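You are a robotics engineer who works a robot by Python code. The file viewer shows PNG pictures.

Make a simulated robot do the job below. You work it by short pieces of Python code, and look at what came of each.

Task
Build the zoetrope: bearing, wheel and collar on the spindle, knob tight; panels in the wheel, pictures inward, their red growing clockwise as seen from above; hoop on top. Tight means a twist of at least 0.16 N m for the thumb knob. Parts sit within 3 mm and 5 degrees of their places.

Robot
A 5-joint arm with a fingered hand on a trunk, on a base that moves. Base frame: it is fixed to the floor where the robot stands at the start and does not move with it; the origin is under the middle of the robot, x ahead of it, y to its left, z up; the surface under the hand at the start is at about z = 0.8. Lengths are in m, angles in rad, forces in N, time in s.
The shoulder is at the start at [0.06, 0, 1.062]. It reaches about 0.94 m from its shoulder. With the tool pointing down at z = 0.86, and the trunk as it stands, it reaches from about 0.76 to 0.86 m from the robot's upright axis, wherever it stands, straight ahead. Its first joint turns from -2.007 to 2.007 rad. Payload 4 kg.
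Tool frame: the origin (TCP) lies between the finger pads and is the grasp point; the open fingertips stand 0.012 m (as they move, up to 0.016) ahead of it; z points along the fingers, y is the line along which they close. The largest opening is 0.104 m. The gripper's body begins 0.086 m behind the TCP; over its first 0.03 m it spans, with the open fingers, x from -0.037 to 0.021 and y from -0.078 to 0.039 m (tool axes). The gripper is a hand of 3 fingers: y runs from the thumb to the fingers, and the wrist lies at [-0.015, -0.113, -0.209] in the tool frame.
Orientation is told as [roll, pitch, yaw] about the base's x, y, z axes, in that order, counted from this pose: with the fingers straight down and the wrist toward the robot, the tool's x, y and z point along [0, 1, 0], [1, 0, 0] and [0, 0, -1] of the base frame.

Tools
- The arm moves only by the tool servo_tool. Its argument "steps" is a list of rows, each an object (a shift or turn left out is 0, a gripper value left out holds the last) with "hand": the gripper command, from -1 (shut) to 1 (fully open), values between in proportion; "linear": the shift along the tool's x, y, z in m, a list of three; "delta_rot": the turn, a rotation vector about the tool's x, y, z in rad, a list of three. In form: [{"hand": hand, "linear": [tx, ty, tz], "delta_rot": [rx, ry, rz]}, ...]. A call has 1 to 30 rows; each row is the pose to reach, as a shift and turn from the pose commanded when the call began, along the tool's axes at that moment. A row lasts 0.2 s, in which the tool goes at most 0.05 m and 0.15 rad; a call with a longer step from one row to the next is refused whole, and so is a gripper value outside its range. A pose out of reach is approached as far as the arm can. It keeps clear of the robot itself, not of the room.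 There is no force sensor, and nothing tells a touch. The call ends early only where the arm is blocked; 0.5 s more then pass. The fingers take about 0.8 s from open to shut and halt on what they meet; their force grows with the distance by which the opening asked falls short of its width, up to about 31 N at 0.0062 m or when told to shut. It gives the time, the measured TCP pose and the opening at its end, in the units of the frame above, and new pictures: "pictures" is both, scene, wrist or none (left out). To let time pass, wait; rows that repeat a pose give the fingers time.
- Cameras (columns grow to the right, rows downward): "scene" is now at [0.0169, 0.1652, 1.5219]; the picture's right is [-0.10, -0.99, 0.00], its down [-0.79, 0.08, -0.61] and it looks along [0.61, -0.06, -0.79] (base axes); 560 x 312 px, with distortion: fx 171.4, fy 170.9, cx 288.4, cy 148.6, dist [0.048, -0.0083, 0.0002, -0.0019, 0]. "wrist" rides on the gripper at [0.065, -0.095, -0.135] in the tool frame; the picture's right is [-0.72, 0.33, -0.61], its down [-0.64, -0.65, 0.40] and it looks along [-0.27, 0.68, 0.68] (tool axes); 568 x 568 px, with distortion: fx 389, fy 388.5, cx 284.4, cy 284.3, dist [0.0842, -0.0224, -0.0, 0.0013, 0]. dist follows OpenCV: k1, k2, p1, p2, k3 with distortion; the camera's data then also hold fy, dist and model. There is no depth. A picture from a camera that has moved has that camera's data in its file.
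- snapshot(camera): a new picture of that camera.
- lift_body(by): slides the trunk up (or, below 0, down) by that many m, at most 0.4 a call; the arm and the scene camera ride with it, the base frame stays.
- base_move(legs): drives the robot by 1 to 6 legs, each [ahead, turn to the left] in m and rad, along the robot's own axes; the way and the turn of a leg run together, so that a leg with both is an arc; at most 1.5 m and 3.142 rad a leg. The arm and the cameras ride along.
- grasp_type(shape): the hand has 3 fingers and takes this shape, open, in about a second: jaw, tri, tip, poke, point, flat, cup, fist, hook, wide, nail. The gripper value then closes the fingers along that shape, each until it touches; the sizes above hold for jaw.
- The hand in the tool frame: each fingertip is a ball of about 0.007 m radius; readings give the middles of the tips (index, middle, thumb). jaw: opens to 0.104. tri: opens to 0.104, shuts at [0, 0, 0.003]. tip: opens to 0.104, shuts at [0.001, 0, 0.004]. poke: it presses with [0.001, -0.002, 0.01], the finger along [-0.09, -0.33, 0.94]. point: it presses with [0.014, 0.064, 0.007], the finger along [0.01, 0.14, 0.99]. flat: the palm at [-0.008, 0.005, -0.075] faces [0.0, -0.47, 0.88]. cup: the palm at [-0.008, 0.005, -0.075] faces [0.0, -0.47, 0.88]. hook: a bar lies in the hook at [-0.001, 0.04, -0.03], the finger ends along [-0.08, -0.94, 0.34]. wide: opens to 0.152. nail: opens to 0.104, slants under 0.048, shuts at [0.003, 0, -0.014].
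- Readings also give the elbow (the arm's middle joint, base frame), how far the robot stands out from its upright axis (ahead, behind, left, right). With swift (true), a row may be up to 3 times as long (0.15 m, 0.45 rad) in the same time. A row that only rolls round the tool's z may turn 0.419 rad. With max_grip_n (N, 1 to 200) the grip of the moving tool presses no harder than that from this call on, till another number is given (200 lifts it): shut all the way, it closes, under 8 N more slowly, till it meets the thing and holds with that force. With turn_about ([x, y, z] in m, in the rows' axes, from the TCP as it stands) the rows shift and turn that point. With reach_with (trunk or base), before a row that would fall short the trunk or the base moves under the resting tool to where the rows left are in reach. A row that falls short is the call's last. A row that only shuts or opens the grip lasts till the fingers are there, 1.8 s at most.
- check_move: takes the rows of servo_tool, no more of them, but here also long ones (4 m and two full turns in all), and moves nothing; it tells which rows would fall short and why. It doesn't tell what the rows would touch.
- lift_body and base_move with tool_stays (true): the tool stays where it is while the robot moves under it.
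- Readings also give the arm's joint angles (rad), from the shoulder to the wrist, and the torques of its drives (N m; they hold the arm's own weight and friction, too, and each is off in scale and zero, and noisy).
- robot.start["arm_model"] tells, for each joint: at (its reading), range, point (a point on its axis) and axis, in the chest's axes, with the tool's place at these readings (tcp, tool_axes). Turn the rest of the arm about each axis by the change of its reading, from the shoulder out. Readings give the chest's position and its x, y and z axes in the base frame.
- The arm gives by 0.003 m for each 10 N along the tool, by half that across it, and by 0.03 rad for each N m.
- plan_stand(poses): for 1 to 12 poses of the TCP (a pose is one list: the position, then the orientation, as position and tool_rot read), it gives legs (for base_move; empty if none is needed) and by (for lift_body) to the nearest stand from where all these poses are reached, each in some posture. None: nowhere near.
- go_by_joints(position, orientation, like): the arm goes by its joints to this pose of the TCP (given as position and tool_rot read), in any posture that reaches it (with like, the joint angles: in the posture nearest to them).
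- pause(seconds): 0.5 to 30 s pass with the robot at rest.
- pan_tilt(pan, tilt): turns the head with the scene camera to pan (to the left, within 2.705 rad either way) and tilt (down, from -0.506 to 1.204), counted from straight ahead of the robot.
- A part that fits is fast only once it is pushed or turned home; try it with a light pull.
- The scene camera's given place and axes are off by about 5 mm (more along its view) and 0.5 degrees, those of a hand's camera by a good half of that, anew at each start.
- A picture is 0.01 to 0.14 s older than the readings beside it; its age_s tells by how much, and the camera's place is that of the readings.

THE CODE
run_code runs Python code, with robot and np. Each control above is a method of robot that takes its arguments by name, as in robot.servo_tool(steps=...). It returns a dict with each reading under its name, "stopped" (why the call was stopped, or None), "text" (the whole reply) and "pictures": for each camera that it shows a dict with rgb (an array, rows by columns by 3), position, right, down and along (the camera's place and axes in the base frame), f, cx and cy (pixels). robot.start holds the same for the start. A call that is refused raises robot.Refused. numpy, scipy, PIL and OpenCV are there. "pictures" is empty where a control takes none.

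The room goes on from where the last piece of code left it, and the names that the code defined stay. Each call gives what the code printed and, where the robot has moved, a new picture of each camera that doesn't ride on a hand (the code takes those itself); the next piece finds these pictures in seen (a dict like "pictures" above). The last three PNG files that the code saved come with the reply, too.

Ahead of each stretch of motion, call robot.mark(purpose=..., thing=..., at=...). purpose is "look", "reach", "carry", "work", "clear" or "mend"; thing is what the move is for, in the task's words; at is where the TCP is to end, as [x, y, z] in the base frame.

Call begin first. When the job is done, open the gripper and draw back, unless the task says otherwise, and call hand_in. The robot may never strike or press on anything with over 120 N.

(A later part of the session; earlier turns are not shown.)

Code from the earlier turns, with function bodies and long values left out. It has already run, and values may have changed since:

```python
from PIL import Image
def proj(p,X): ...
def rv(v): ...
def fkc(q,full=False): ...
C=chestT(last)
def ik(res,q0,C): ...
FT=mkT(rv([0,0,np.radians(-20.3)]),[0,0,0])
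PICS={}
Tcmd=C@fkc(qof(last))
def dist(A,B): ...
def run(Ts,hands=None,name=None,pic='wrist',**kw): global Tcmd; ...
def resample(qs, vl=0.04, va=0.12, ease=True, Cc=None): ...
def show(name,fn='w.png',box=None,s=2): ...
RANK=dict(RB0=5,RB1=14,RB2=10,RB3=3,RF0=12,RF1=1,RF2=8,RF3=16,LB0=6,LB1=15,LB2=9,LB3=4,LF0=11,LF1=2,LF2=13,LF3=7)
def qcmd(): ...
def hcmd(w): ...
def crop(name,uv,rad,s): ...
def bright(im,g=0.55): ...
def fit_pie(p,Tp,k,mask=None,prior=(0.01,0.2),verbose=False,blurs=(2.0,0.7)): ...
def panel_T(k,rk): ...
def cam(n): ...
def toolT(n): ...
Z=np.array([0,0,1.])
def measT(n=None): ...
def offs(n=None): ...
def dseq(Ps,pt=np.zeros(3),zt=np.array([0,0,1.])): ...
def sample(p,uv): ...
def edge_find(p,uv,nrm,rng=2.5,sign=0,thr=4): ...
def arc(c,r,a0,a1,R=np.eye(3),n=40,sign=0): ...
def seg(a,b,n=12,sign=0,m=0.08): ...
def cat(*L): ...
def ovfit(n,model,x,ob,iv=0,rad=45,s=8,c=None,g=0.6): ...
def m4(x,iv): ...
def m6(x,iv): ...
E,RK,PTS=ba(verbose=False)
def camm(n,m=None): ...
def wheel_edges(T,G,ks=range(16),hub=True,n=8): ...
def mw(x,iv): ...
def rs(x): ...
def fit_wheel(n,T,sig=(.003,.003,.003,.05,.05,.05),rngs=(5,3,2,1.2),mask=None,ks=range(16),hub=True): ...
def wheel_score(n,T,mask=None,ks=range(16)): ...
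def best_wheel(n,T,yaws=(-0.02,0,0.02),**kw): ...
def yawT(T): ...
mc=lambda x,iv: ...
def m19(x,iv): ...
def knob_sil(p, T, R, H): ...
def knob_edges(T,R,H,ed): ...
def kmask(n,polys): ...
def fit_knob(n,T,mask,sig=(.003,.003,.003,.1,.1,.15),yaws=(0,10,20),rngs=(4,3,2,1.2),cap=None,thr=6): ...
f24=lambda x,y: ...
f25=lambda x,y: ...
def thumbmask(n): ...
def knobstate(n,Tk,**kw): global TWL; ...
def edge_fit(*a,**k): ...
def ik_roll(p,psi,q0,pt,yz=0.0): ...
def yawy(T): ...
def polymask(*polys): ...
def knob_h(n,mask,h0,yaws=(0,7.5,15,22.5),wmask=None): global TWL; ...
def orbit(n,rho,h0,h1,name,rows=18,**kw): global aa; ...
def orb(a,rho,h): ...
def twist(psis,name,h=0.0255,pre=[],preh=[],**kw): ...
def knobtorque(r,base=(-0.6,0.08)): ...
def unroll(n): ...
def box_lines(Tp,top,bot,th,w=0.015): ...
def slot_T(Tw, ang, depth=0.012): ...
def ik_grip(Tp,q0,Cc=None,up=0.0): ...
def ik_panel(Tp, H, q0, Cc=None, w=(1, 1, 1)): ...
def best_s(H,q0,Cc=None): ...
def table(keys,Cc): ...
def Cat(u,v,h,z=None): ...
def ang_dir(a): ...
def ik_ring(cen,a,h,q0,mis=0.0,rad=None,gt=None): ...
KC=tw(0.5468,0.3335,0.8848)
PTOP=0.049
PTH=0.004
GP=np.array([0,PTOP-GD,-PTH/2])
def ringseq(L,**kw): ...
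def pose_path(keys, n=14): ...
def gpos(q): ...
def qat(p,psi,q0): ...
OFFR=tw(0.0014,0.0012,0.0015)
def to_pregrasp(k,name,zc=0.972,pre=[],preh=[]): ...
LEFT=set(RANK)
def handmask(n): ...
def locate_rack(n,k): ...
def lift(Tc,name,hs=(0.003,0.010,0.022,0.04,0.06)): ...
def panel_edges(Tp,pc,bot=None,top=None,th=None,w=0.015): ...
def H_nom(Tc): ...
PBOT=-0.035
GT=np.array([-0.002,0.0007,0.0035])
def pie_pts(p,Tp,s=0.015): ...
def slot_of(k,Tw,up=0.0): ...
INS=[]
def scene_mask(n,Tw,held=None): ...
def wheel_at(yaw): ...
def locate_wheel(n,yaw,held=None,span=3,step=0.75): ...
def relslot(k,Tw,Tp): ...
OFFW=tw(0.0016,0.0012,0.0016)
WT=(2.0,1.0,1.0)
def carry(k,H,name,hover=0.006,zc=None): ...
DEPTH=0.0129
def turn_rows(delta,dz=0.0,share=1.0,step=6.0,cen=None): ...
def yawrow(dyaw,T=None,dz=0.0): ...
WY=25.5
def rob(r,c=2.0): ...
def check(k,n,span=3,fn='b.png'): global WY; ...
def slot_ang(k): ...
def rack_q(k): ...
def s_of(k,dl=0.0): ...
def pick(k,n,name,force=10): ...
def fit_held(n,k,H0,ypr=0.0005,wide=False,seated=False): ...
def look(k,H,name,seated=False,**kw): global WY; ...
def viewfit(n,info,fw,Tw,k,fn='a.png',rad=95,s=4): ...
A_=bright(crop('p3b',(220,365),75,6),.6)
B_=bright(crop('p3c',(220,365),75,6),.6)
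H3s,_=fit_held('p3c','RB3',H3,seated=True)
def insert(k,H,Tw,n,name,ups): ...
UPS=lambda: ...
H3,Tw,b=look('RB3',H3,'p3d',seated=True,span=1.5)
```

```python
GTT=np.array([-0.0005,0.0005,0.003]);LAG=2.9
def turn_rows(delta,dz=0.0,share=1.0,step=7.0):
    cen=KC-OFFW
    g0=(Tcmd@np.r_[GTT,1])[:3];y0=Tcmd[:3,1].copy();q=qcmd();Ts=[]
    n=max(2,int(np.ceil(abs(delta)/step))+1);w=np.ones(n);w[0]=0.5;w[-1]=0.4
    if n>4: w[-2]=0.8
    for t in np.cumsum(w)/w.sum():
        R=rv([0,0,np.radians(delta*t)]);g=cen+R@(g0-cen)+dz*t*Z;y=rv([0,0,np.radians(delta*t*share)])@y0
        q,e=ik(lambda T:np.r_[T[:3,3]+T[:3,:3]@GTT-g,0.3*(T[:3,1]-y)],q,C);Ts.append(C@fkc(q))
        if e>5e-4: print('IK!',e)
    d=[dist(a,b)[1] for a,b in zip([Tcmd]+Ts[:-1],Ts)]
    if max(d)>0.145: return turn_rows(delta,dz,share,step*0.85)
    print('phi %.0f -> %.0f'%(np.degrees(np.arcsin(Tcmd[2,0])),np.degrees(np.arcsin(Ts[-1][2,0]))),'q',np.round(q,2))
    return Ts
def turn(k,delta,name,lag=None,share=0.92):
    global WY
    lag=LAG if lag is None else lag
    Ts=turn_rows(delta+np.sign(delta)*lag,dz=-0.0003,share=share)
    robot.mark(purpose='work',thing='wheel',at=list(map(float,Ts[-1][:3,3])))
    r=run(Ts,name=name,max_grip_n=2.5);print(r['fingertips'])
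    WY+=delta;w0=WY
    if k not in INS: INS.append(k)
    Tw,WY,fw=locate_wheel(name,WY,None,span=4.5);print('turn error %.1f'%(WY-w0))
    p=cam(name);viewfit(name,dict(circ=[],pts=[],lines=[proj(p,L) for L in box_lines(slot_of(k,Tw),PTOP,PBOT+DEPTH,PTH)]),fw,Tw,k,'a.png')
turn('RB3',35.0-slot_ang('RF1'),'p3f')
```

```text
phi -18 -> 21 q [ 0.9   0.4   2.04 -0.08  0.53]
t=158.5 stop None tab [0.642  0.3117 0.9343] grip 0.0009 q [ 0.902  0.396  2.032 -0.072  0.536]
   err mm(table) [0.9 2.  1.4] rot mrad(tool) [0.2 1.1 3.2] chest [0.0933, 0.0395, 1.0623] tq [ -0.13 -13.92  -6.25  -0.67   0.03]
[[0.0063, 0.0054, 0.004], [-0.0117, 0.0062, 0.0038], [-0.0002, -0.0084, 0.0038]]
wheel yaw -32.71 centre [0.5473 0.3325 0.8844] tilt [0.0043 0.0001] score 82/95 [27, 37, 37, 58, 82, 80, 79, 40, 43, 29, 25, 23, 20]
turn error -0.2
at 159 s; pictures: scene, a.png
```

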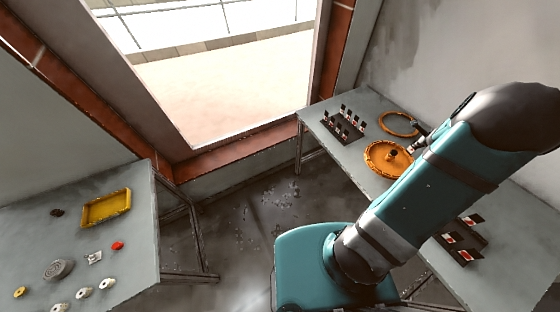

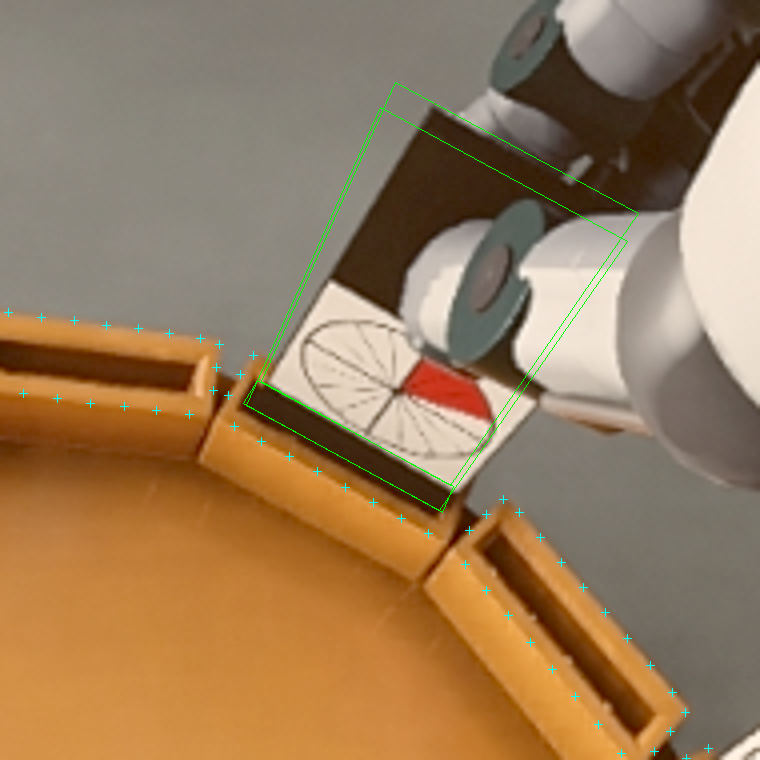

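```python
def release(k,name):
    robot.mark(purpose='clear',thing='panel with %d red sectors'%RANK[k],at=list(map(float,Tcmd[:3,3]+0.03*Z)))
    r=run([Tcmd.copy(),yawrow(0,dz=0.009),yawrow(0,dz=0.030)],[hcmd(0.022)]*3,name=name)
    if k not in INS: INS.append(k)
    check(k,name,span=1.5)
release('RB3','p3i')
for k in ('RF1','RF0'):
    Tp=panel_T(k,RK);Tp[:3,3]-=OFFR;q,e=ik_grip(Tp,rack_q(k));print(k,q,e)
```

```text
t=160.4 stop None tab [0.6427 0.3107 0.9642] grip 0.0217 q [0.904 0.339 2.012 0.007 0.532]
   err mm(table) [1.6 1.  1.3] rot mrad(tool) [ 0.9 -2.   1.3] chest [0.0935, 0.0395, 1.0623] tq [ -0.58 -13.12  -6.86  -0.74   0.07]
wheel yaw -32.77 centre [0.5463 0.3328 0.8846] tilt [ 0.006  -0.0018] score 82/93 [65, 82, 81, 78, 41]
pie e 16 panel rel seat: bottom (along, up, inward) mm [ 0.1 -0.6  0.1] top [ 0.  -0.6 -0.1] rot deg [-0.1  0.   0. ]
RF1 [ 1.3578  0.1426  2.5539 -0.2155 -0.2443] 1.3207925614877603e-06
RF0 [ 1.229   0.1309  2.5656 -0.2015 -0.0822] 0.0003952420778232102
at 160 s; pictures: scene, b.png
```

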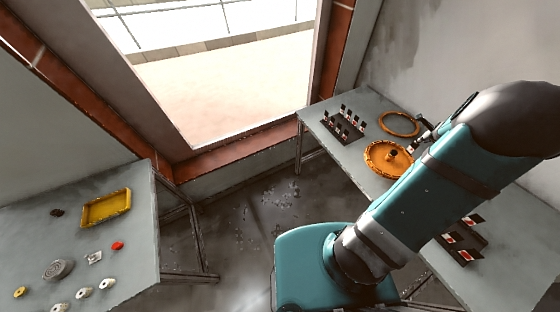

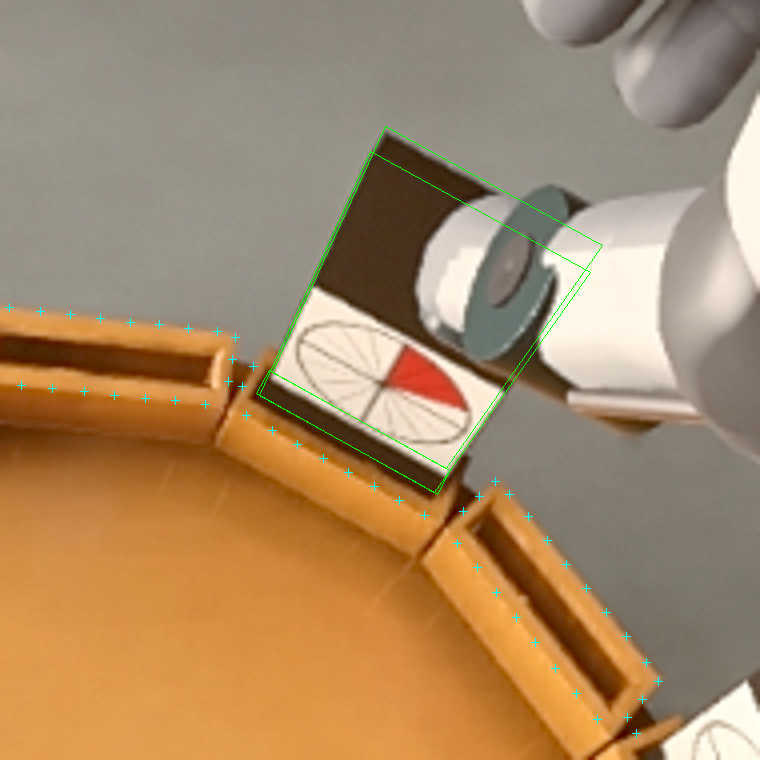

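```python
r=to_pregrasp('RF1','p1a')
show('p1a',s=1.5)
```

```text
t=162.9 stop None tab [0.4799 0.0641 0.9064] grip 0.0217 q [ 1.351  0.058  2.534 -0.11  -0.241]
   err mm(table) [ 1.9  2.7 -0.3] rot mrad(tool) [-0.1  3.  -0.8] chest [0.0933, 0.0395, 1.0623] tq [-0.09 -7.85 -4.65 -0.53  0.1 ]
at 163 s; pictures: scene, w.png
```

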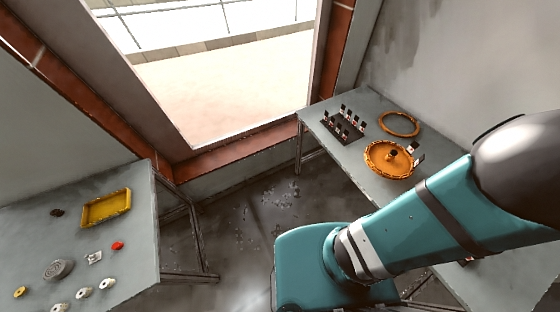

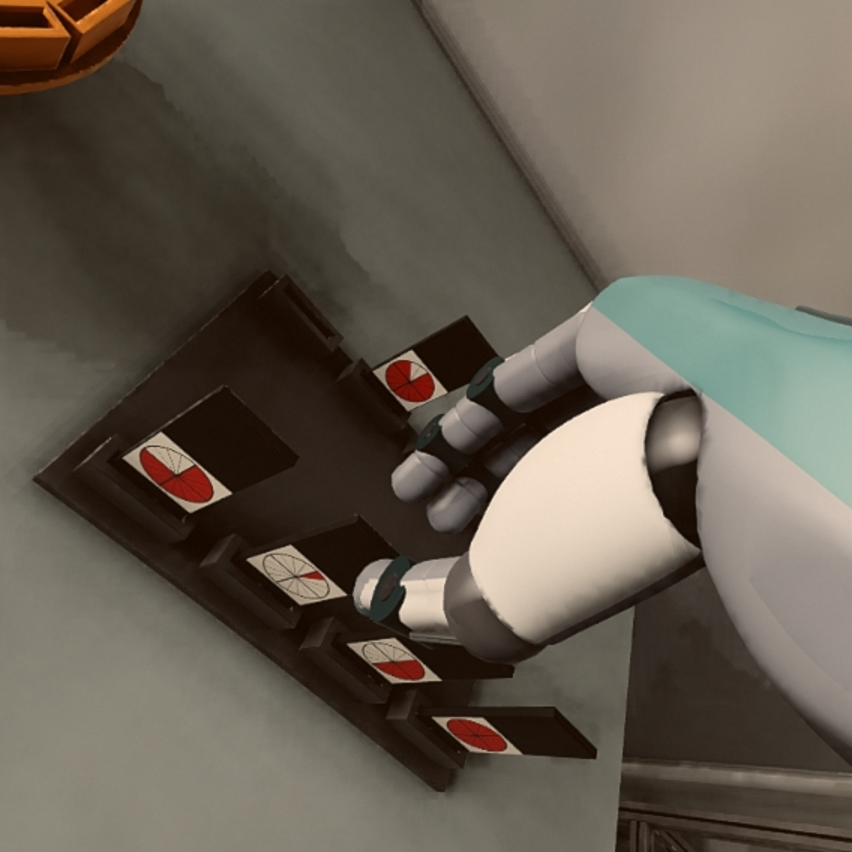

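```python
def carry(k,H,name,hover=0.005):
    q0=qcmd();Tw=wheel_at(WY);Tw[:3,3]-=OFFW
    S_=slot_of(k,Tw,DEPTH+hover);d=S_[:3,3]-C[:3,3]; j1=np.arctan2(C[1,0],C[0,0])-np.arctan2(d[1],d[0])
    qg,er,ep=ik_panel(S_,H,np.array([j1,0.4,1.8,0.2,q0[4]]),w=WT);print('planned rot err',np.round(er,1),'best s %.1f'%best_s(H,qg)[0],'slot at %.1f'%slot_ang(k))
    a=gpos(q0);b=gpos(qg);L=GP[1]-PBOT;zc=0.962+L
    mid=lambda t,z:np.r_[(a+(b-a)*t)[:2],z]; ps=lambda t:q0[4]+(qg[4]-q0[4])*t
    qs=[ik_panel(slot_of(k,Tw,u),H,qg,w=WT)[0] for u in (0.089,0.076,0.052,0.03)]
    keys=[q0,qat(mid(0.03,max(a[2]+0.02,0.905+L)),q0[4],q0),qat(mid(0.3,zc-0.004),ps(.3),q0),qat(mid(0.6,zc),ps(.7),qg),qat(mid(0.9,zc-0.002),qg[4],qg),qs[0]]
    Ts,Q=resample(pose_path(keys),vl=0.04)
    Ts+=[C@fkc(q) for q in qs[1:]+[qg]]
    robot.mark(purpose='carry',thing='panel with %d red sectors'%RANK[k],at=list(map(float,b-(DEPTH+hover)*Z)))
    run(Ts,name=name)
def place(k,H,go=True):
    nm='p%d'%RANK[k];n=nm+'c'
    carry(k,H,n)
    H,Tw,b=look(k,H,n,seated=True,span=1.5)
    if np.hypot(b[0],b[2])>0.002:
        insert(k,H,Tw,n,n+'2',[DEPTH+0.0045,DEPTH+0.003]);n+='2'
        H,Tw,b=look(k,H,n,seated=True,span=1.5)
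    if np.hypot(b[0],b[2])>0.002 or not go: print('HOLD');return H,Tw,n,False
    insert(k,H,Tw,n,nm+'d',UPS())
    H,Tw,b=look(k,H,nm+'d',seated=True,span=1.5)
    ok=abs(b[1])<0.0015 and np.hypot(b[0],b[2])<0.0015;print('SEATED' if ok else 'NOT SEATED')
    return H,Tw,nm+'d',ok
H1,info=pick('RF1','p1a','p1b')
if info['e']<22 and info['med']<0.25: H1,Tw,n,ok=place('RF1',H1)
```

```text
rack fit [('RB1', 10), ('RF0', 11), ('RF1', 13), ('RF2', 10), ('RF3', 9)] shift mm [ 0.6  1.6  0.6 -0.8 -1.3  0.2] res [ 0.1  0.1 -0.1  0.1 -0.1  0.   0.  -0.1 -0.1 -0.1]
slot 34.7 ideal 37.5 yaw bias -2.3
off [ 0.0013  0.0027 -0.0007]
t=164.9 stop None tab [0.4796 0.0627 0.8823] grip 0.0004 q [ 1.361  0.14   2.543 -0.201 -0.202]
   err mm(table) [1.5 3.  0.3] rot mrad(tool) [-3.4 -0.3 -3.2] chest [0.0934, 0.0395, 1.0623] tq [-0.47 -7.89 -4.77 -0.69  0.09]
t=166.4 stop None tab [0.4784 0.0613 0.9417] grip 0.0003 q [ 1.363 -0.049  2.506  0.026 -0.204]
   err mm(table) [ 0.2  1.5 -0.3] rot mrad(tool) [-3.2 -0.1 -1.2] chest [0.0934, 0.0395, 1.0623] tq [-0.78 -6.41 -6.39 -0.56  0.15]
[[0.0063, 0.0061, 0.0041], [-0.0118, 0.0066, 0.004], [0.0001, -0.0081, 0.0034]]
held RF1 pie e 17 edges 37 med 0.32 grip pt [-0.6 -0.1  2.4] yp 0.4 rot [-3.1  0.4 -7. ] bottom [ 8.1 -4.  73.8] scale [-0.003 -0.007]
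at 166 s; pictures: scene, c.png
```

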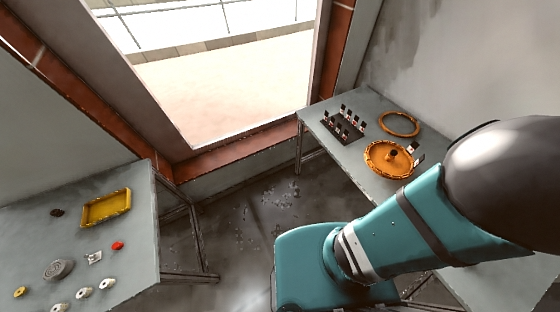

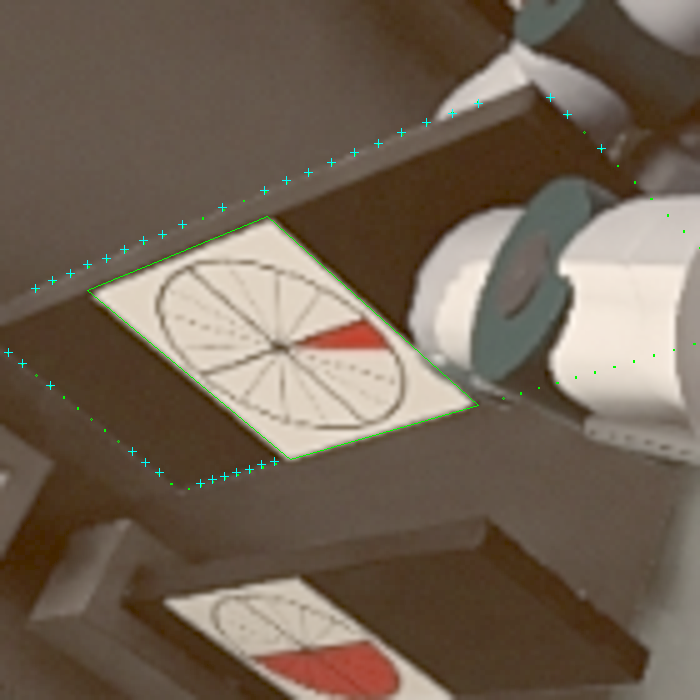

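```python
H1,Tw,n,ok=place('RF1',H1)
```

```text
planned rot err [-0.  -0.1  0.1] best s 34.4 slot at 34.7
t=170.1 stop None tab [0.6256 0.3882 0.9523] grip 0.0003 q [ 0.73   0.421  1.857  0.152 -0.194]
   err mm(table) [ 1.1 -0.3  2. ] rot mrad(tool) [-1.8 -3.4  0.7] chest [0.0933, 0.0395, 1.0623] tq [ -0.61 -15.21  -6.37  -0.55   0.1 ]
held RF1 pie e 12 edges 21 med 0.09 grip pt [-1.2  0.7  3.3] yp 0.8 rot [-4.7  0.3 -7.1] bottom [ 7.6 -5.2 74.5] scale [-0.001  0.001]
wheel yaw -32.90 centre [0.5463 0.3344 0.8855] tilt [0.0054 0.0057] score 61/85 [43, 43, 61, 59, 35]
panel rel seat: bottom (along, up, inward) mm [ 1.5 16.8  1.9] top [ 1.4 16.8  0.3] rot deg [-1.1 -0.1  0.1]
rot err [-0.  -0.1  0.1] off [0.0011 0.0006 0.0011]
t=170.9 stop None tab [0.6241 0.3907 0.9509] grip 0.0002 q [ 0.726  0.414  1.885  0.103 -0.187]
   err mm(table) [0.8 0.9 1.5] rot mrad(tool) [-3.7 -0.   4. ] chest [0.0934, 0.0396, 1.0623] tq [ -0.91 -14.52  -6.91  -0.62   0.12]
held RF1 pie e 10 edges 21 med 0.08 grip pt [-1.   0.2  3. ] yp 0.1 rot [-4.1 -1.2 -6.3] bottom [ 6.9 -4.8 74.4] scale [-0.001 -0.001]
wheel yaw -33.00 centre [0.5471 0.3337 0.8842] tilt [0.0052 0.0071] score 62/87 [42, 40, 61, 62, 37]
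panel rel seat: bottom (along, up, inward) mm [-0.4 16.6 -0.9] top [-1.5 16.5  1.2] rot deg [ 1.5 -1.6  0.7]
rot err [-0.  -0.9  1.2] off [0.0019 0.001  0.0003]
t=172.2 stop None tab [0.6249 0.3902 0.9342] grip 0.0002 q [ 0.726  0.447  1.883  0.086 -0.201]
   err mm(table) [1.7 0.5 1.3] rot mrad(tool) [-1.4 -1.8 -0.6] chest [0.0934, 0.0396, 1.0623] tq [ -0.56 -14.58  -6.3   -0.63   0.06]
held RF1 pie e 10 edges 21 med 0.08 grip pt [-1.1  0.1  3. ] yp 0.1 rot [-4.1 -1.1 -6.2] bottom [ 6.7 -4.9 74.4] scale [-0.001 -0.001]
wheel yaw -33.14 centre [0.5474 0.3339 0.8852] tilt [0.0062 0.0063] score 62/86 [47, 59, 61, 61, 34]
panel rel seat: bottom (along, up, inward) mm [0.2 0.4 0.1] top [-1.6  0.4  1. ] rot deg [ 0.6 -0.8  1.2]
SEATED
at 172 s; pictures: scene, a.png
```

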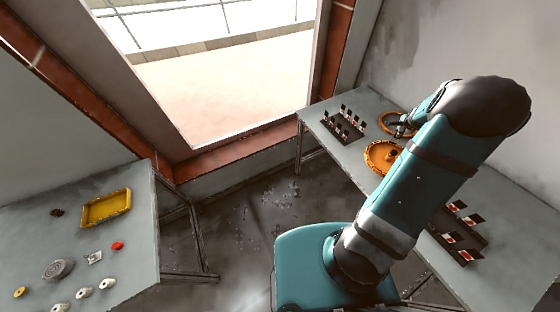

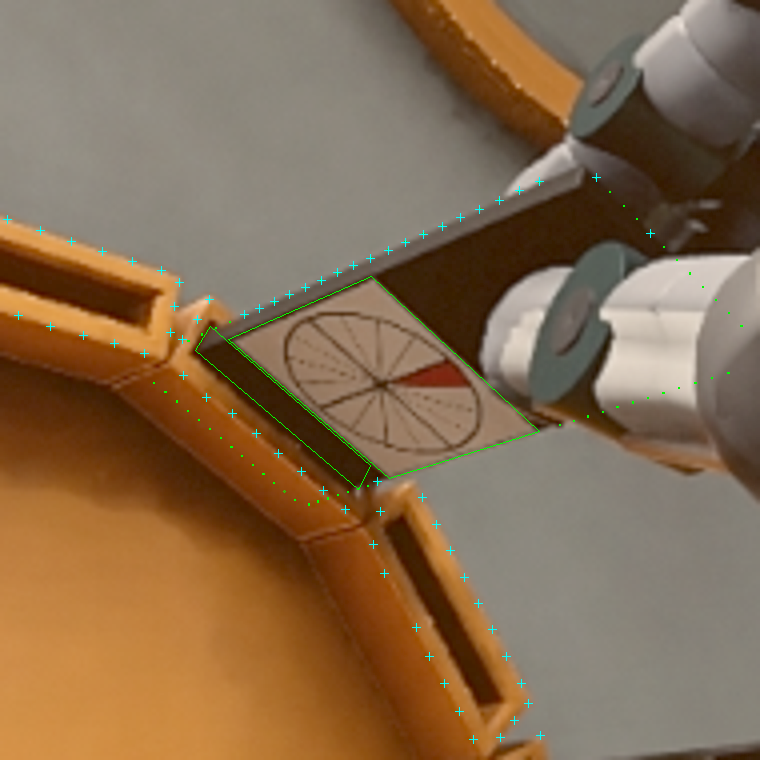

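```python
def place(k,H,go=True):
    nm='p%d'%RANK[k];n=nm+'c'
    carry(k,H,n)
    H,Tw,b=look(k,H,n,seated=True,span=1.5)
    if np.hypot(b[0],b[2])>0.003:
        insert(k,H,Tw,n,n+'2',[DEPTH+0.0045,DEPTH+0.003]);n+='2'
        H,Tw,b=look(k,H,n,seated=True,span=1.5)
    if np.hypot(b[0],b[2])>0.003 or not go: print('HOLD');return H,Tw,n,False
    insert(k,H,Tw,n,nm+'d',([DEPTH+0.0035] if np.hypot(b[0],b[2])>0.0012 else [])+UPS())
    H,Tw,b=look(k,H,nm+'d',seated=True,span=1.5)
    ok=abs(b[1])<0.0015 and np.hypot(b[0],b[2])<0.0015;print('SEATED' if ok else 'NOT SEATED')
    return H,Tw,nm+'d',ok
def do(k):
    nm='p%d'%RANK[k]
    to_pregrasp(k,nm+'a')
    H,info=pick(k,nm+'a',nm+'b')
    g=(H@np.r_[GP,1])[:3]
    if info['e']<22 and info['med']<0.45 and np.linalg.norm(g-GT)<0.004: return place(k,H)
    print('CHECK GRIP');return H,None,nm+'b',False
release('RF1','p1i')
H,Tw,n,ok=do('RF3')
```

```text
t=174.1 stop None tab [0.6254 0.391  0.9652] grip 0.0226 q [ 0.724  0.394  1.862  0.157 -0.201]
   err mm(table) [2.2 1.2 2.3] rot mrad(tool) [-3.4 -1.9 -0.4] chest [0.0935, 0.0396, 1.0623] tq [ -0.25 -14.98  -7.    -0.61   0.07]
wheel yaw -33.04 centre [0.5462 0.334  0.8855] tilt [0.0038 0.0042] score 59/83 [47, 47, 58, 57, 57]
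pie e 12 panel rel seat: bottom (along, up, inward) mm [ 0.5 -1.3 -0.6] top [ 0.8 -1.3  0.8] rot deg [ 0.9  0.1 -0.2]
t=177.4 stop None tab [ 0.4797 -0.0478  0.9067] grip 0.0226 q [ 1.59   0.129  2.478 -0.192 -0.541]
   err mm(table) [0.2 2.5 0.5] rot mrad(tool) [-4.9  4.9  4.1] chest [0.0933, 0.0396, 1.0623] tq [-0.3  -8.39 -5.37 -0.71  0.07]
rack fit [('RB1', 12), ('RB2', 13), ('RF2', 13), ('RF3', 9)] shift mm [ 1.1  1.1  0.3  0.5 -0.5 -0.5] res [-0.  -0.   0.   0.1  0.   0.1 -0.  -0.1]
slot 57.0 ideal 54.8 yaw bias 1.8
off [ 0.0001  0.0019 -0.0002]
t=179.6 stop None tab [ 0.4822 -0.0497  0.8814] grip 0.0 q [ 1.587  0.213  2.489 -0.297 -0.583]
   err mm(table) [1.5 1.2 0.6] rot mrad(tool) [-2.6  1.2  1.6] chest [0.0933, 0.0395, 1.0623] tq [-0.65 -9.79 -4.49 -0.65  0.04]
t=181.1 stop None tab [ 0.4813 -0.0495  0.9406] grip 0.0 q [ 1.588  0.031  2.459 -0.086 -0.583]
   err mm(table) [ 0.6  1.4 -0.2] rot mrad(tool) [-0.7  1.1  0.9] chest [0.0935, 0.0394, 1.0623] tq [-0.03 -7.91 -6.15 -0.7   0.05]
[[0.0068, 0.0057, 0.004], [-0.0101, 0.0067, 0.0035], [0.0002, -0.0078, 0.0033]]
held RF3 pie e 9 edges 45 med 0.08 grip pt [-1.1 -0.2  3. ] yp 0.4 rot [ -0.7  -1.  -22.9] bottom [26.8 -0.8 69.4] scale [-0.001 -0.002]
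planned rot err [-0. -0.  0.] best s 56.9 slot at 57.0
t=185.3 stop None tab [0.5979 0.4161 0.9517] grip 0.0 q [ 0.637  0.382  1.939  0.068 -0.607]
   err mm(table) [1.5 1.  1.3] rot mrad(tool) [-0.9 -2.4  0.1] chest [0.0933, 0.0396, 1.0623] tq [  0.12 -13.61  -6.95  -0.8    0.02]
held RF3 pie e 6 edges 19 med 0.17 grip pt [-1.6 -0.1  3.4] yp 0.5 rot [ -2.2  -2.4 -24.3] bottom [28.1 -2.1 69. ] scale [ 0.003 -0.001]
wheel yaw -32.80 centre [0.5475 0.3343 0.8853] tilt [ 0.0016 -0.0004] score 57/80 [45, 53, 53, 56, 30]
panel rel seat: bottom (along, up, inward) mm [-1.3 16.6  1.7] top [ 0.6 16.6  0.1] rot deg [-1.1 -1.9 -1.3]
rot err [-0.1 -0.4  0.5] off [0.0018 0.0019 0.0009]
t=187.0 stop None tab [0.5971 0.4167 0.9357] grip 0.0 q [ 0.635  0.407  1.974 -0.024 -0.639]
   err mm(table) [1.8 0.8 2. ] rot mrad(tool) [ 0.6 -1.5  2.1] chest [0.0934, 0.0396, 1.0623] tq [ -0.31 -13.86  -6.15  -0.74   0.11]
held RF3 pie e 7 edges 19 med 0.19 grip pt [-1.6  0.   3.5] yp 0.5 rot [ -2.1  -2.5 -24.3] bottom [28.  -1.9 69.1] scale [0.003 0.   ]
wheel yaw -32.93 centre [0.5478 0.3328 0.8849] tilt [-0.0004  0.0016] score 70/86 [51, 67, 69, 31, 36]
panel rel seat: bottom (along, up, inward) mm [ 0.7  0.6 -0.2] top [-0.1  0.6  0.1] rot deg [ 0.2 -0.4  0.6]
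SEATED
at 187 s; pictures: scene, b.png, c.png, a.png
```

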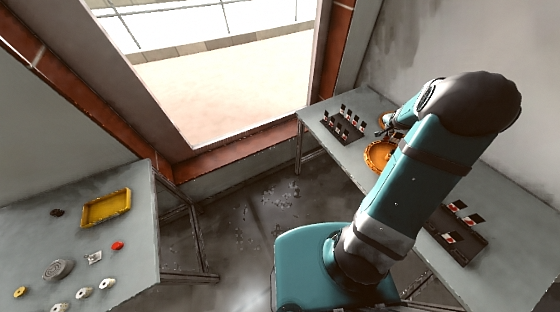

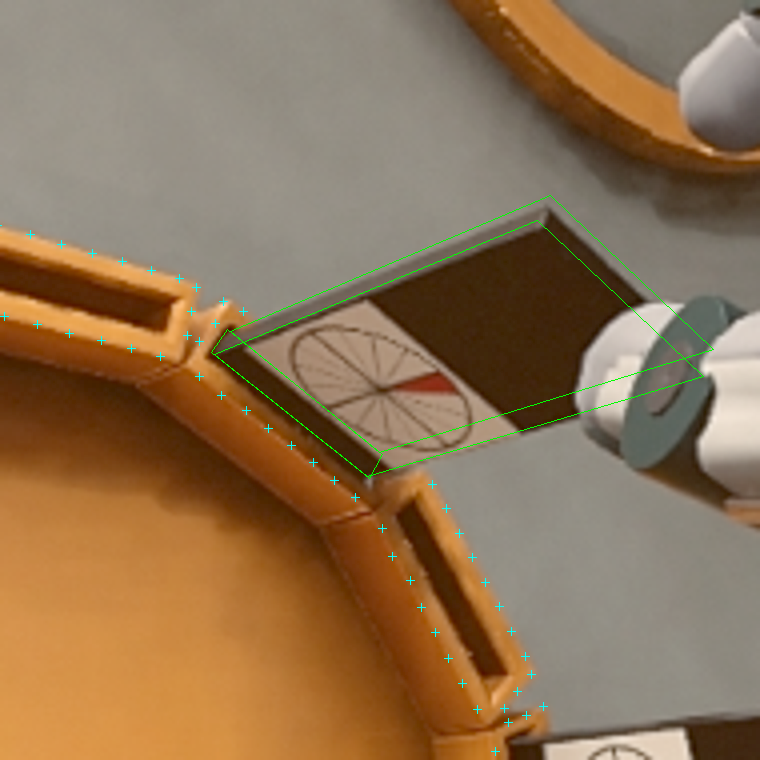

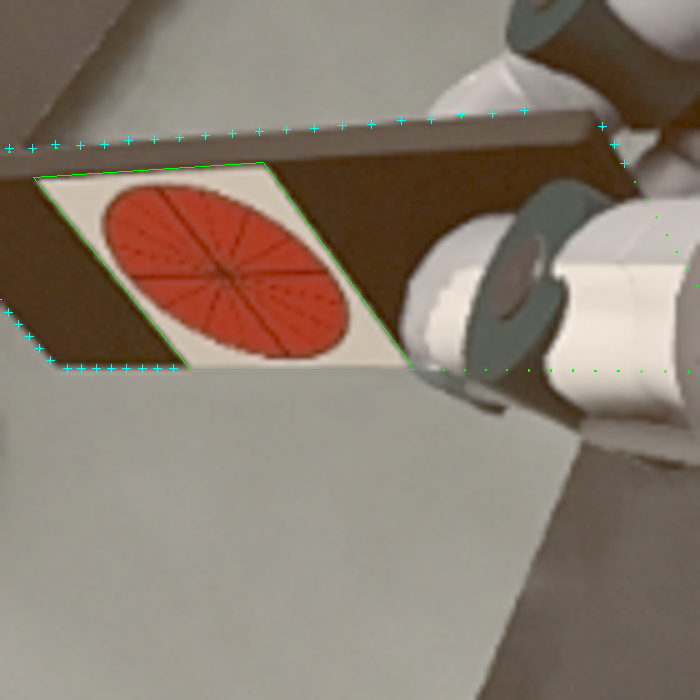

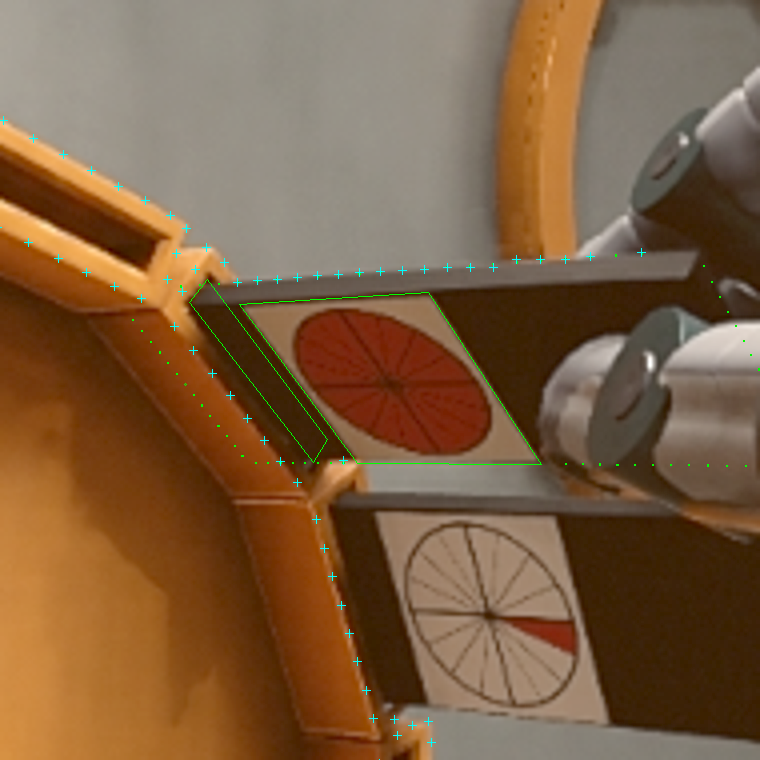

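```python
import inspect
for k in ['RF3','RB1','RF0','RB2','RF2']:
    print(k, RANK[k], round(slot_ang(k),1), round(s_of(k),1))
```

```text
RF3 16 57.1 54.8
RB1 14 102.1 34.4
RF0 12 147.1 28.0
RB2 10 -167.9 41.7
RF2 8 -122.9 46.5
at 187 s; pictures: none, as the robot has not moved
```

```python
turn('RF3',34.4-slot_ang('RB1'),'t16')
print(WY, slot_ang('RB1'))
```

```text
phi -25 -> 18 q [0.9  0.4  2.   0.02 0.47]
t=189.9 stop None tab [0.6421 0.3117 0.9356] grip 0.0 q [0.899 0.401 1.988 0.019 0.471]
   err mm(table) [1.8 1.1 1.7] rot mrad(tool) [-2.2  1.5 -0.8] chest [0.0935, 0.0396, 1.0623] tq [ -0.04 -14.46  -6.12  -0.75   0.15]
[[0.0052, 0.0065, 0.0033], [-0.0116, 0.006, 0.0036], [0.0008, -0.0093, 0.0031]]
wheel yaw -98.65 centre [0.5463 0.3319 0.8857] tilt [-0.0021 -0.0173] score 80/94 [21, 25, 24, 37, 35, 50, 47, 79, 77, 80, 41, 39, 24]
turn error 2.0
-98.64964821318068 36.35035178681932
at 190 s; pictures: scene, a.png
```

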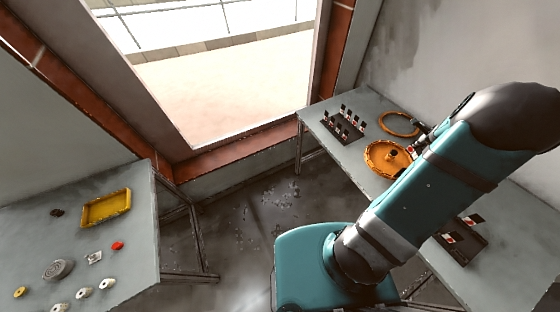

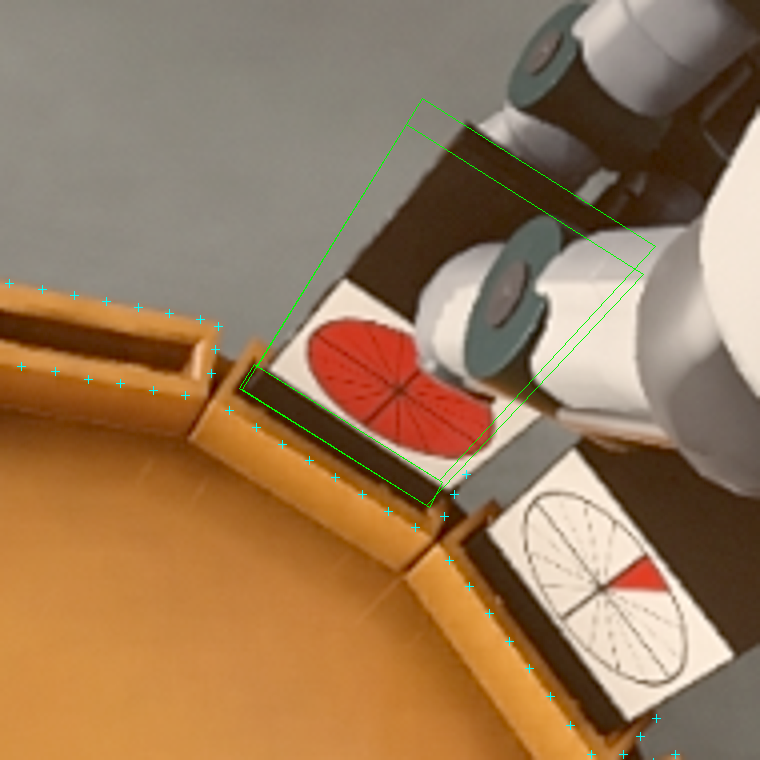

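```python
n='t16';k='RF3'
Tw,_,fw=locate_wheel(n,WY,None,span=1.5)
p=cam(n);S_=slot_of(k,Tw);Tp,e=fit_pie(p,S_,RANK[k],mask=handmask(n),prior=(0.003,0.1))
print(e);relslot(k,Tw,Tp)
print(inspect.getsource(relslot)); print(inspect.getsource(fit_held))
im=PICS[n]['rgb'] if isinstance(PICS[n],dict) and 'rgb' in PICS[n] else None
print(type(PICS[n]), PICS[n].keys())
Image.fromarray(cam(n)['rgb']).resize((1136,1136),Image.LANCZOS).save('a.png')
```

```text
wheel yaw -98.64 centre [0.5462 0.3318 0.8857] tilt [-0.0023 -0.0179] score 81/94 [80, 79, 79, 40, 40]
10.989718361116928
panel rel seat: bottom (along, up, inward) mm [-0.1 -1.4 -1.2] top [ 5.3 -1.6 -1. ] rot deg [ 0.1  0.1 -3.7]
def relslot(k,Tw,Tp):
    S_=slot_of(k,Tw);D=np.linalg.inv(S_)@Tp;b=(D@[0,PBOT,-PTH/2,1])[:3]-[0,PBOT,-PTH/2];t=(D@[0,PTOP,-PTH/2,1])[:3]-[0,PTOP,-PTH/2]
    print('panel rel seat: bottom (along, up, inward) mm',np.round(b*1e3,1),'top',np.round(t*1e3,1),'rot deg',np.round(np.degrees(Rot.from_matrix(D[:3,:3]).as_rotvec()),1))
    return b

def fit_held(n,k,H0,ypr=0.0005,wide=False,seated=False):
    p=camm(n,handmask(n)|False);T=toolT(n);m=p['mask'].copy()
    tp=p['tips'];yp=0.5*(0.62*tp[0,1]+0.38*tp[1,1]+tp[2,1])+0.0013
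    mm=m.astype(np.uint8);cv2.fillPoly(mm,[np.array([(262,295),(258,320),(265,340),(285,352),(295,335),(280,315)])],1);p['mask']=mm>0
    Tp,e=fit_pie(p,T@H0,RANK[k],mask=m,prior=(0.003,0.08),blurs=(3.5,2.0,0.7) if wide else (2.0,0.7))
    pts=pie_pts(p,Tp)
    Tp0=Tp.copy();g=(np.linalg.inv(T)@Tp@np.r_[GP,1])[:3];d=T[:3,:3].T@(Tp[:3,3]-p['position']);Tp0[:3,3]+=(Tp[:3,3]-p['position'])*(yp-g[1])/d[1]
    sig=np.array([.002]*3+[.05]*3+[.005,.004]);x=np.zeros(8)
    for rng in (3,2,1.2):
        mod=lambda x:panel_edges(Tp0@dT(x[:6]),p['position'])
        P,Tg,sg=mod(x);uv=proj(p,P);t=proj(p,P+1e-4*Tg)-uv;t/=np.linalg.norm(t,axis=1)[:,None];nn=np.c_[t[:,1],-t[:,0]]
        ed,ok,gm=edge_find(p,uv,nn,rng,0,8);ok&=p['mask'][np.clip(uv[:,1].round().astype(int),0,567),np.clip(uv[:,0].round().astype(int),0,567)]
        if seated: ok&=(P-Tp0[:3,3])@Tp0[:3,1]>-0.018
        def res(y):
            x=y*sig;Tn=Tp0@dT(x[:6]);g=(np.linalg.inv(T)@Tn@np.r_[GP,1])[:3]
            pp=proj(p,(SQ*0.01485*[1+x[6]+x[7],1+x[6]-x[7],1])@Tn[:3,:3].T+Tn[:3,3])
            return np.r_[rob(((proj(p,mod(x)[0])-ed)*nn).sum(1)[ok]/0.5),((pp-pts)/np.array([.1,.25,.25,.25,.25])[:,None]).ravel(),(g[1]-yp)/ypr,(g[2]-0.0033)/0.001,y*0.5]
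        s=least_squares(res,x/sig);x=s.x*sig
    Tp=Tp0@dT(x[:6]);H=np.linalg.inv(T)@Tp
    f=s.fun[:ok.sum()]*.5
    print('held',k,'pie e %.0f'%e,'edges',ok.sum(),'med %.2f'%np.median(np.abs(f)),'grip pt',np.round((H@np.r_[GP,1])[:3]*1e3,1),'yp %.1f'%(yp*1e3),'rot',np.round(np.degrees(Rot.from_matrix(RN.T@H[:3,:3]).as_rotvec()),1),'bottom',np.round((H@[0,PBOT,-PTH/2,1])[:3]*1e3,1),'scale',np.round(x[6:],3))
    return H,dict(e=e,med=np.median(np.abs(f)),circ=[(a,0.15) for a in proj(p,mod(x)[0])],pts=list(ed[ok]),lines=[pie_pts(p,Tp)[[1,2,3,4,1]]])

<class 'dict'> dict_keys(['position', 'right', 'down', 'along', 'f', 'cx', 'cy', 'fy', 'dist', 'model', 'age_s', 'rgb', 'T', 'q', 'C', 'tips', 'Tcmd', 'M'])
at 190 s; pictures: a.png
```

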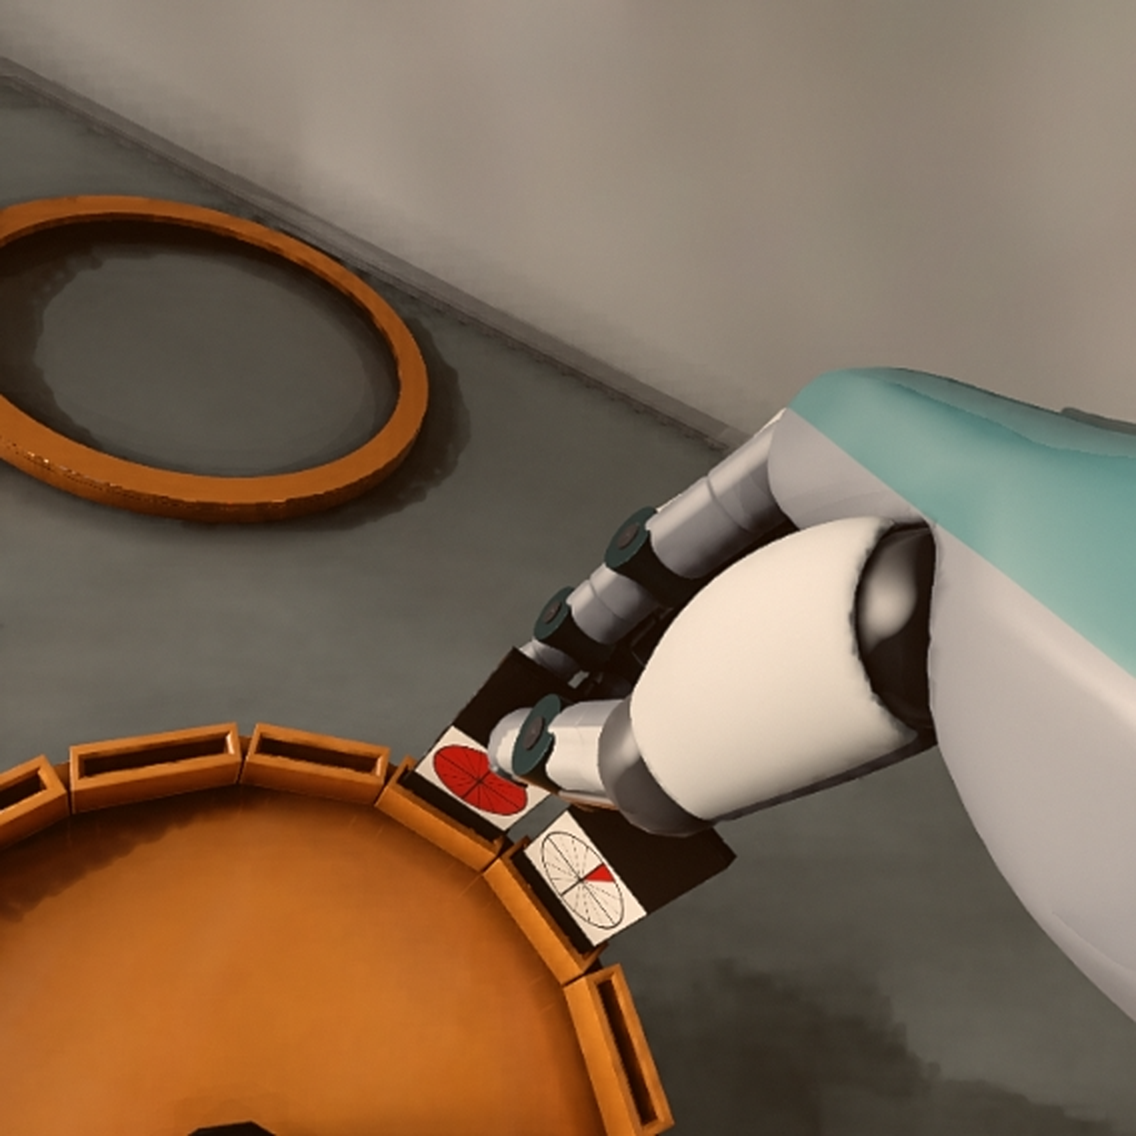

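```python
release('RF3','r16')
print(WY, slot_ang('RB1'))
```

```text
t=192.0 stop None tab [0.6432 0.312  0.9632] grip 0.0201 q [0.899 0.346 1.969 0.091 0.471]
   err mm(table) [ 2.8  1.4 -0.7] rot mrad(tool) [-2.8  1.4  1.1] chest [0.0936, 0.0395, 1.0623] tq [ -0.62 -13.07  -7.14  -0.65   0.08]
wheel yaw -98.67 centre [0.5455 0.3341 0.885 ] tilt [ 0.0015 -0.0006] score 78/91 [50, 66, 78, 78, 70]
pie e 11 panel rel seat: bottom (along, up, inward) mm [-0.1 -0.3  0. ] top [ 0.3 -0.3 -0.1] rot deg [-0.1  0.  -0.2]
-98.67430566980894 36.32569433019103
at 192 s; pictures: scene, b.png
```

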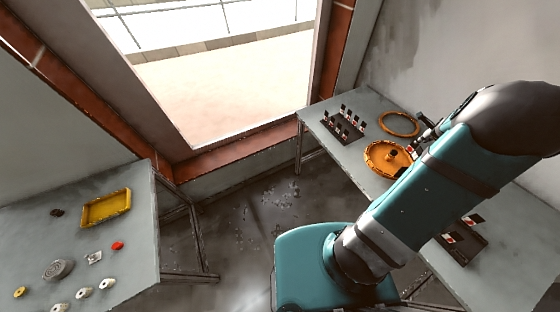

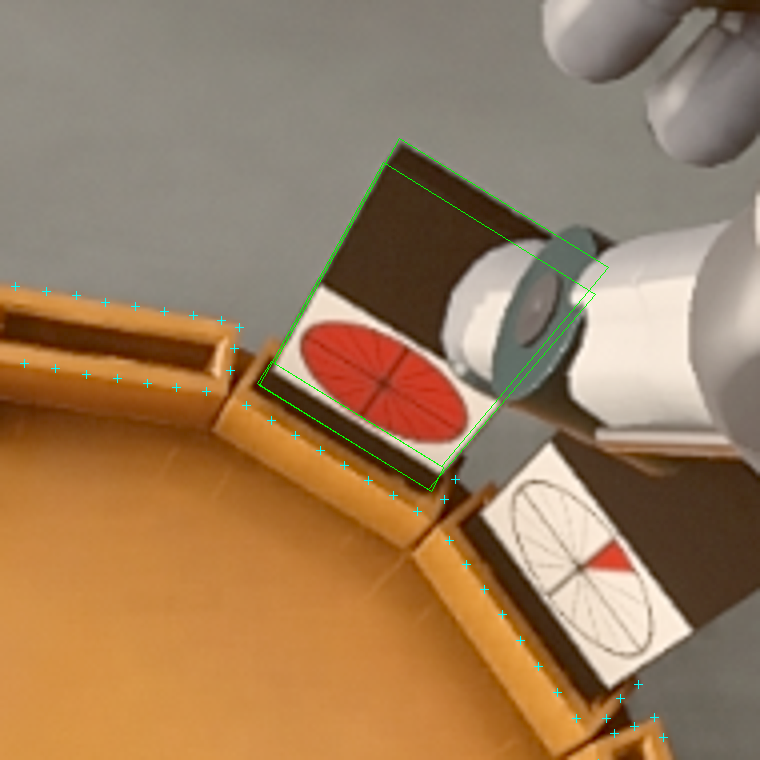

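```python
H,Tw,n,ok=do('RB1')
```

```text
t=194.2 stop None tab [0.5988 0.0643 0.9066] grip 0.0201 q [ 1.314  0.325  2.149  0.014 -0.187]
   err mm(table) [ 0.8  1.4 -0.2] rot mrad(tool) [-0.6  2.3  3.3] chest [0.0932, 0.0395, 1.0623] tq [ -0.05 -13.03  -5.65  -0.64   0.03]
rack fit [('RB1', 10)] shift mm [ 0.1 -0.   0.2  0.   0.   0. ] res [ 0. -0.]
slot 36.3 ideal 34.4 yaw bias 1.6
off [ 0.0009  0.0009 -0.0004]
t=196.6 stop None tab [0.6001 0.0637 0.8825] grip 0.0022 q [ 1.312  0.384  2.155 -0.056 -0.218]
   err mm(table) [1.6 0.4 0.8] rot mrad(tool) [-2.6  1.9  3.3] chest [0.0934, 0.0395, 1.0623] tq [ -0.44 -13.17  -5.5   -0.55   0.12]
t=198.1 stop None tab [0.5995 0.0647 0.9426] grip 0.0022 q [ 1.311  0.25   2.124  0.108 -0.216]
   err mm(table) [1.  1.4 0.9] rot mrad(tool) [-0.6  2.1  3. ] chest [0.0935, 0.0395, 1.0623] tq [ -0.32 -11.65  -6.45  -0.55   0.07]
[[0.0059, 0.0059, 0.0044], [-0.0109, 0.005, 0.004], [-0.0004, -0.0089, 0.0018]]
held RB1 pie e 11 edges 48 med 0.06 grip pt [-1.9 -0.5  3.4] yp -0.4 rot [-1.7 -2.2 -7.7] bottom [ 7.7 -2.4 74.7] scale [ 0.002 -0.001]
planned rot err [-0.1 -0.8  1.2] best s 33.3 slot at 36.3
t=201.4 stop None tab [0.6244 0.3955 0.9528] grip 0.0022 q [ 0.716  0.428  1.833  0.19  -0.248]
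   err mm(table) [2.9 2.1 1.7] rot mrad(tool) [-2.8 -2.3  2. ] chest [0.0935, 0.0396, 1.0623] tq [ -0.14 -14.99  -6.74  -0.73   0.01]
held RB1 pie e 8 edges 20 med 0.08 grip pt [-2.1 -0.1  3.6] yp 0.5 rot [-3.2 -2.3 -7.8] bottom [ 7.8 -4.  74.8] scale [0.002 0.004]
wheel yaw -98.99 centre [0.5463 0.3339 0.8862] tilt [0.0024 0.0071] score 62/86 [45, 60, 62, 57, 31]
panel rel seat: bottom (along, up, inward) mm [ 0.7 17.5  0.6] top [-0.7 17.5 -0.9] rot deg [-1.  -1.   0.9]
rot err [-0.1 -0.9  1.2] off [0.0026 0.0012 0.0021]
t=202.7 stop None tab [0.6205 0.3944 0.9341] grip 0.0022 q [ 0.714  0.445  1.878  0.101 -0.244]
   err mm(table) [0.7 1.3 0.5] rot mrad(tool) [-4.9 -1.   0.7] chest [0.0934, 0.0396, 1.0623] tq [ -0.4  -14.97  -6.17  -0.56   0.08]
held RB1 pie e 9 edges 20 med 0.09 grip pt [-2.2 -0.1  3.7] yp 0.5 rot [-2.5 -1.6 -7.3] bottom [ 7.  -3.1 75. ] scale [0.001 0.003]
wheel yaw -98.67 centre [0.5473 0.3328 0.8852] tilt [0.0027 0.0059] score 64/90 [44, 45, 63, 60, 36]
panel rel seat: bottom (along, up, inward) mm [ 0.5 -0.1 -0.3] top [-2.1 -0.1  1.5] rot deg [ 1.3 -0.5  1.7]
SEATED
at 203 s; pictures: scene, c.png, a.png
```

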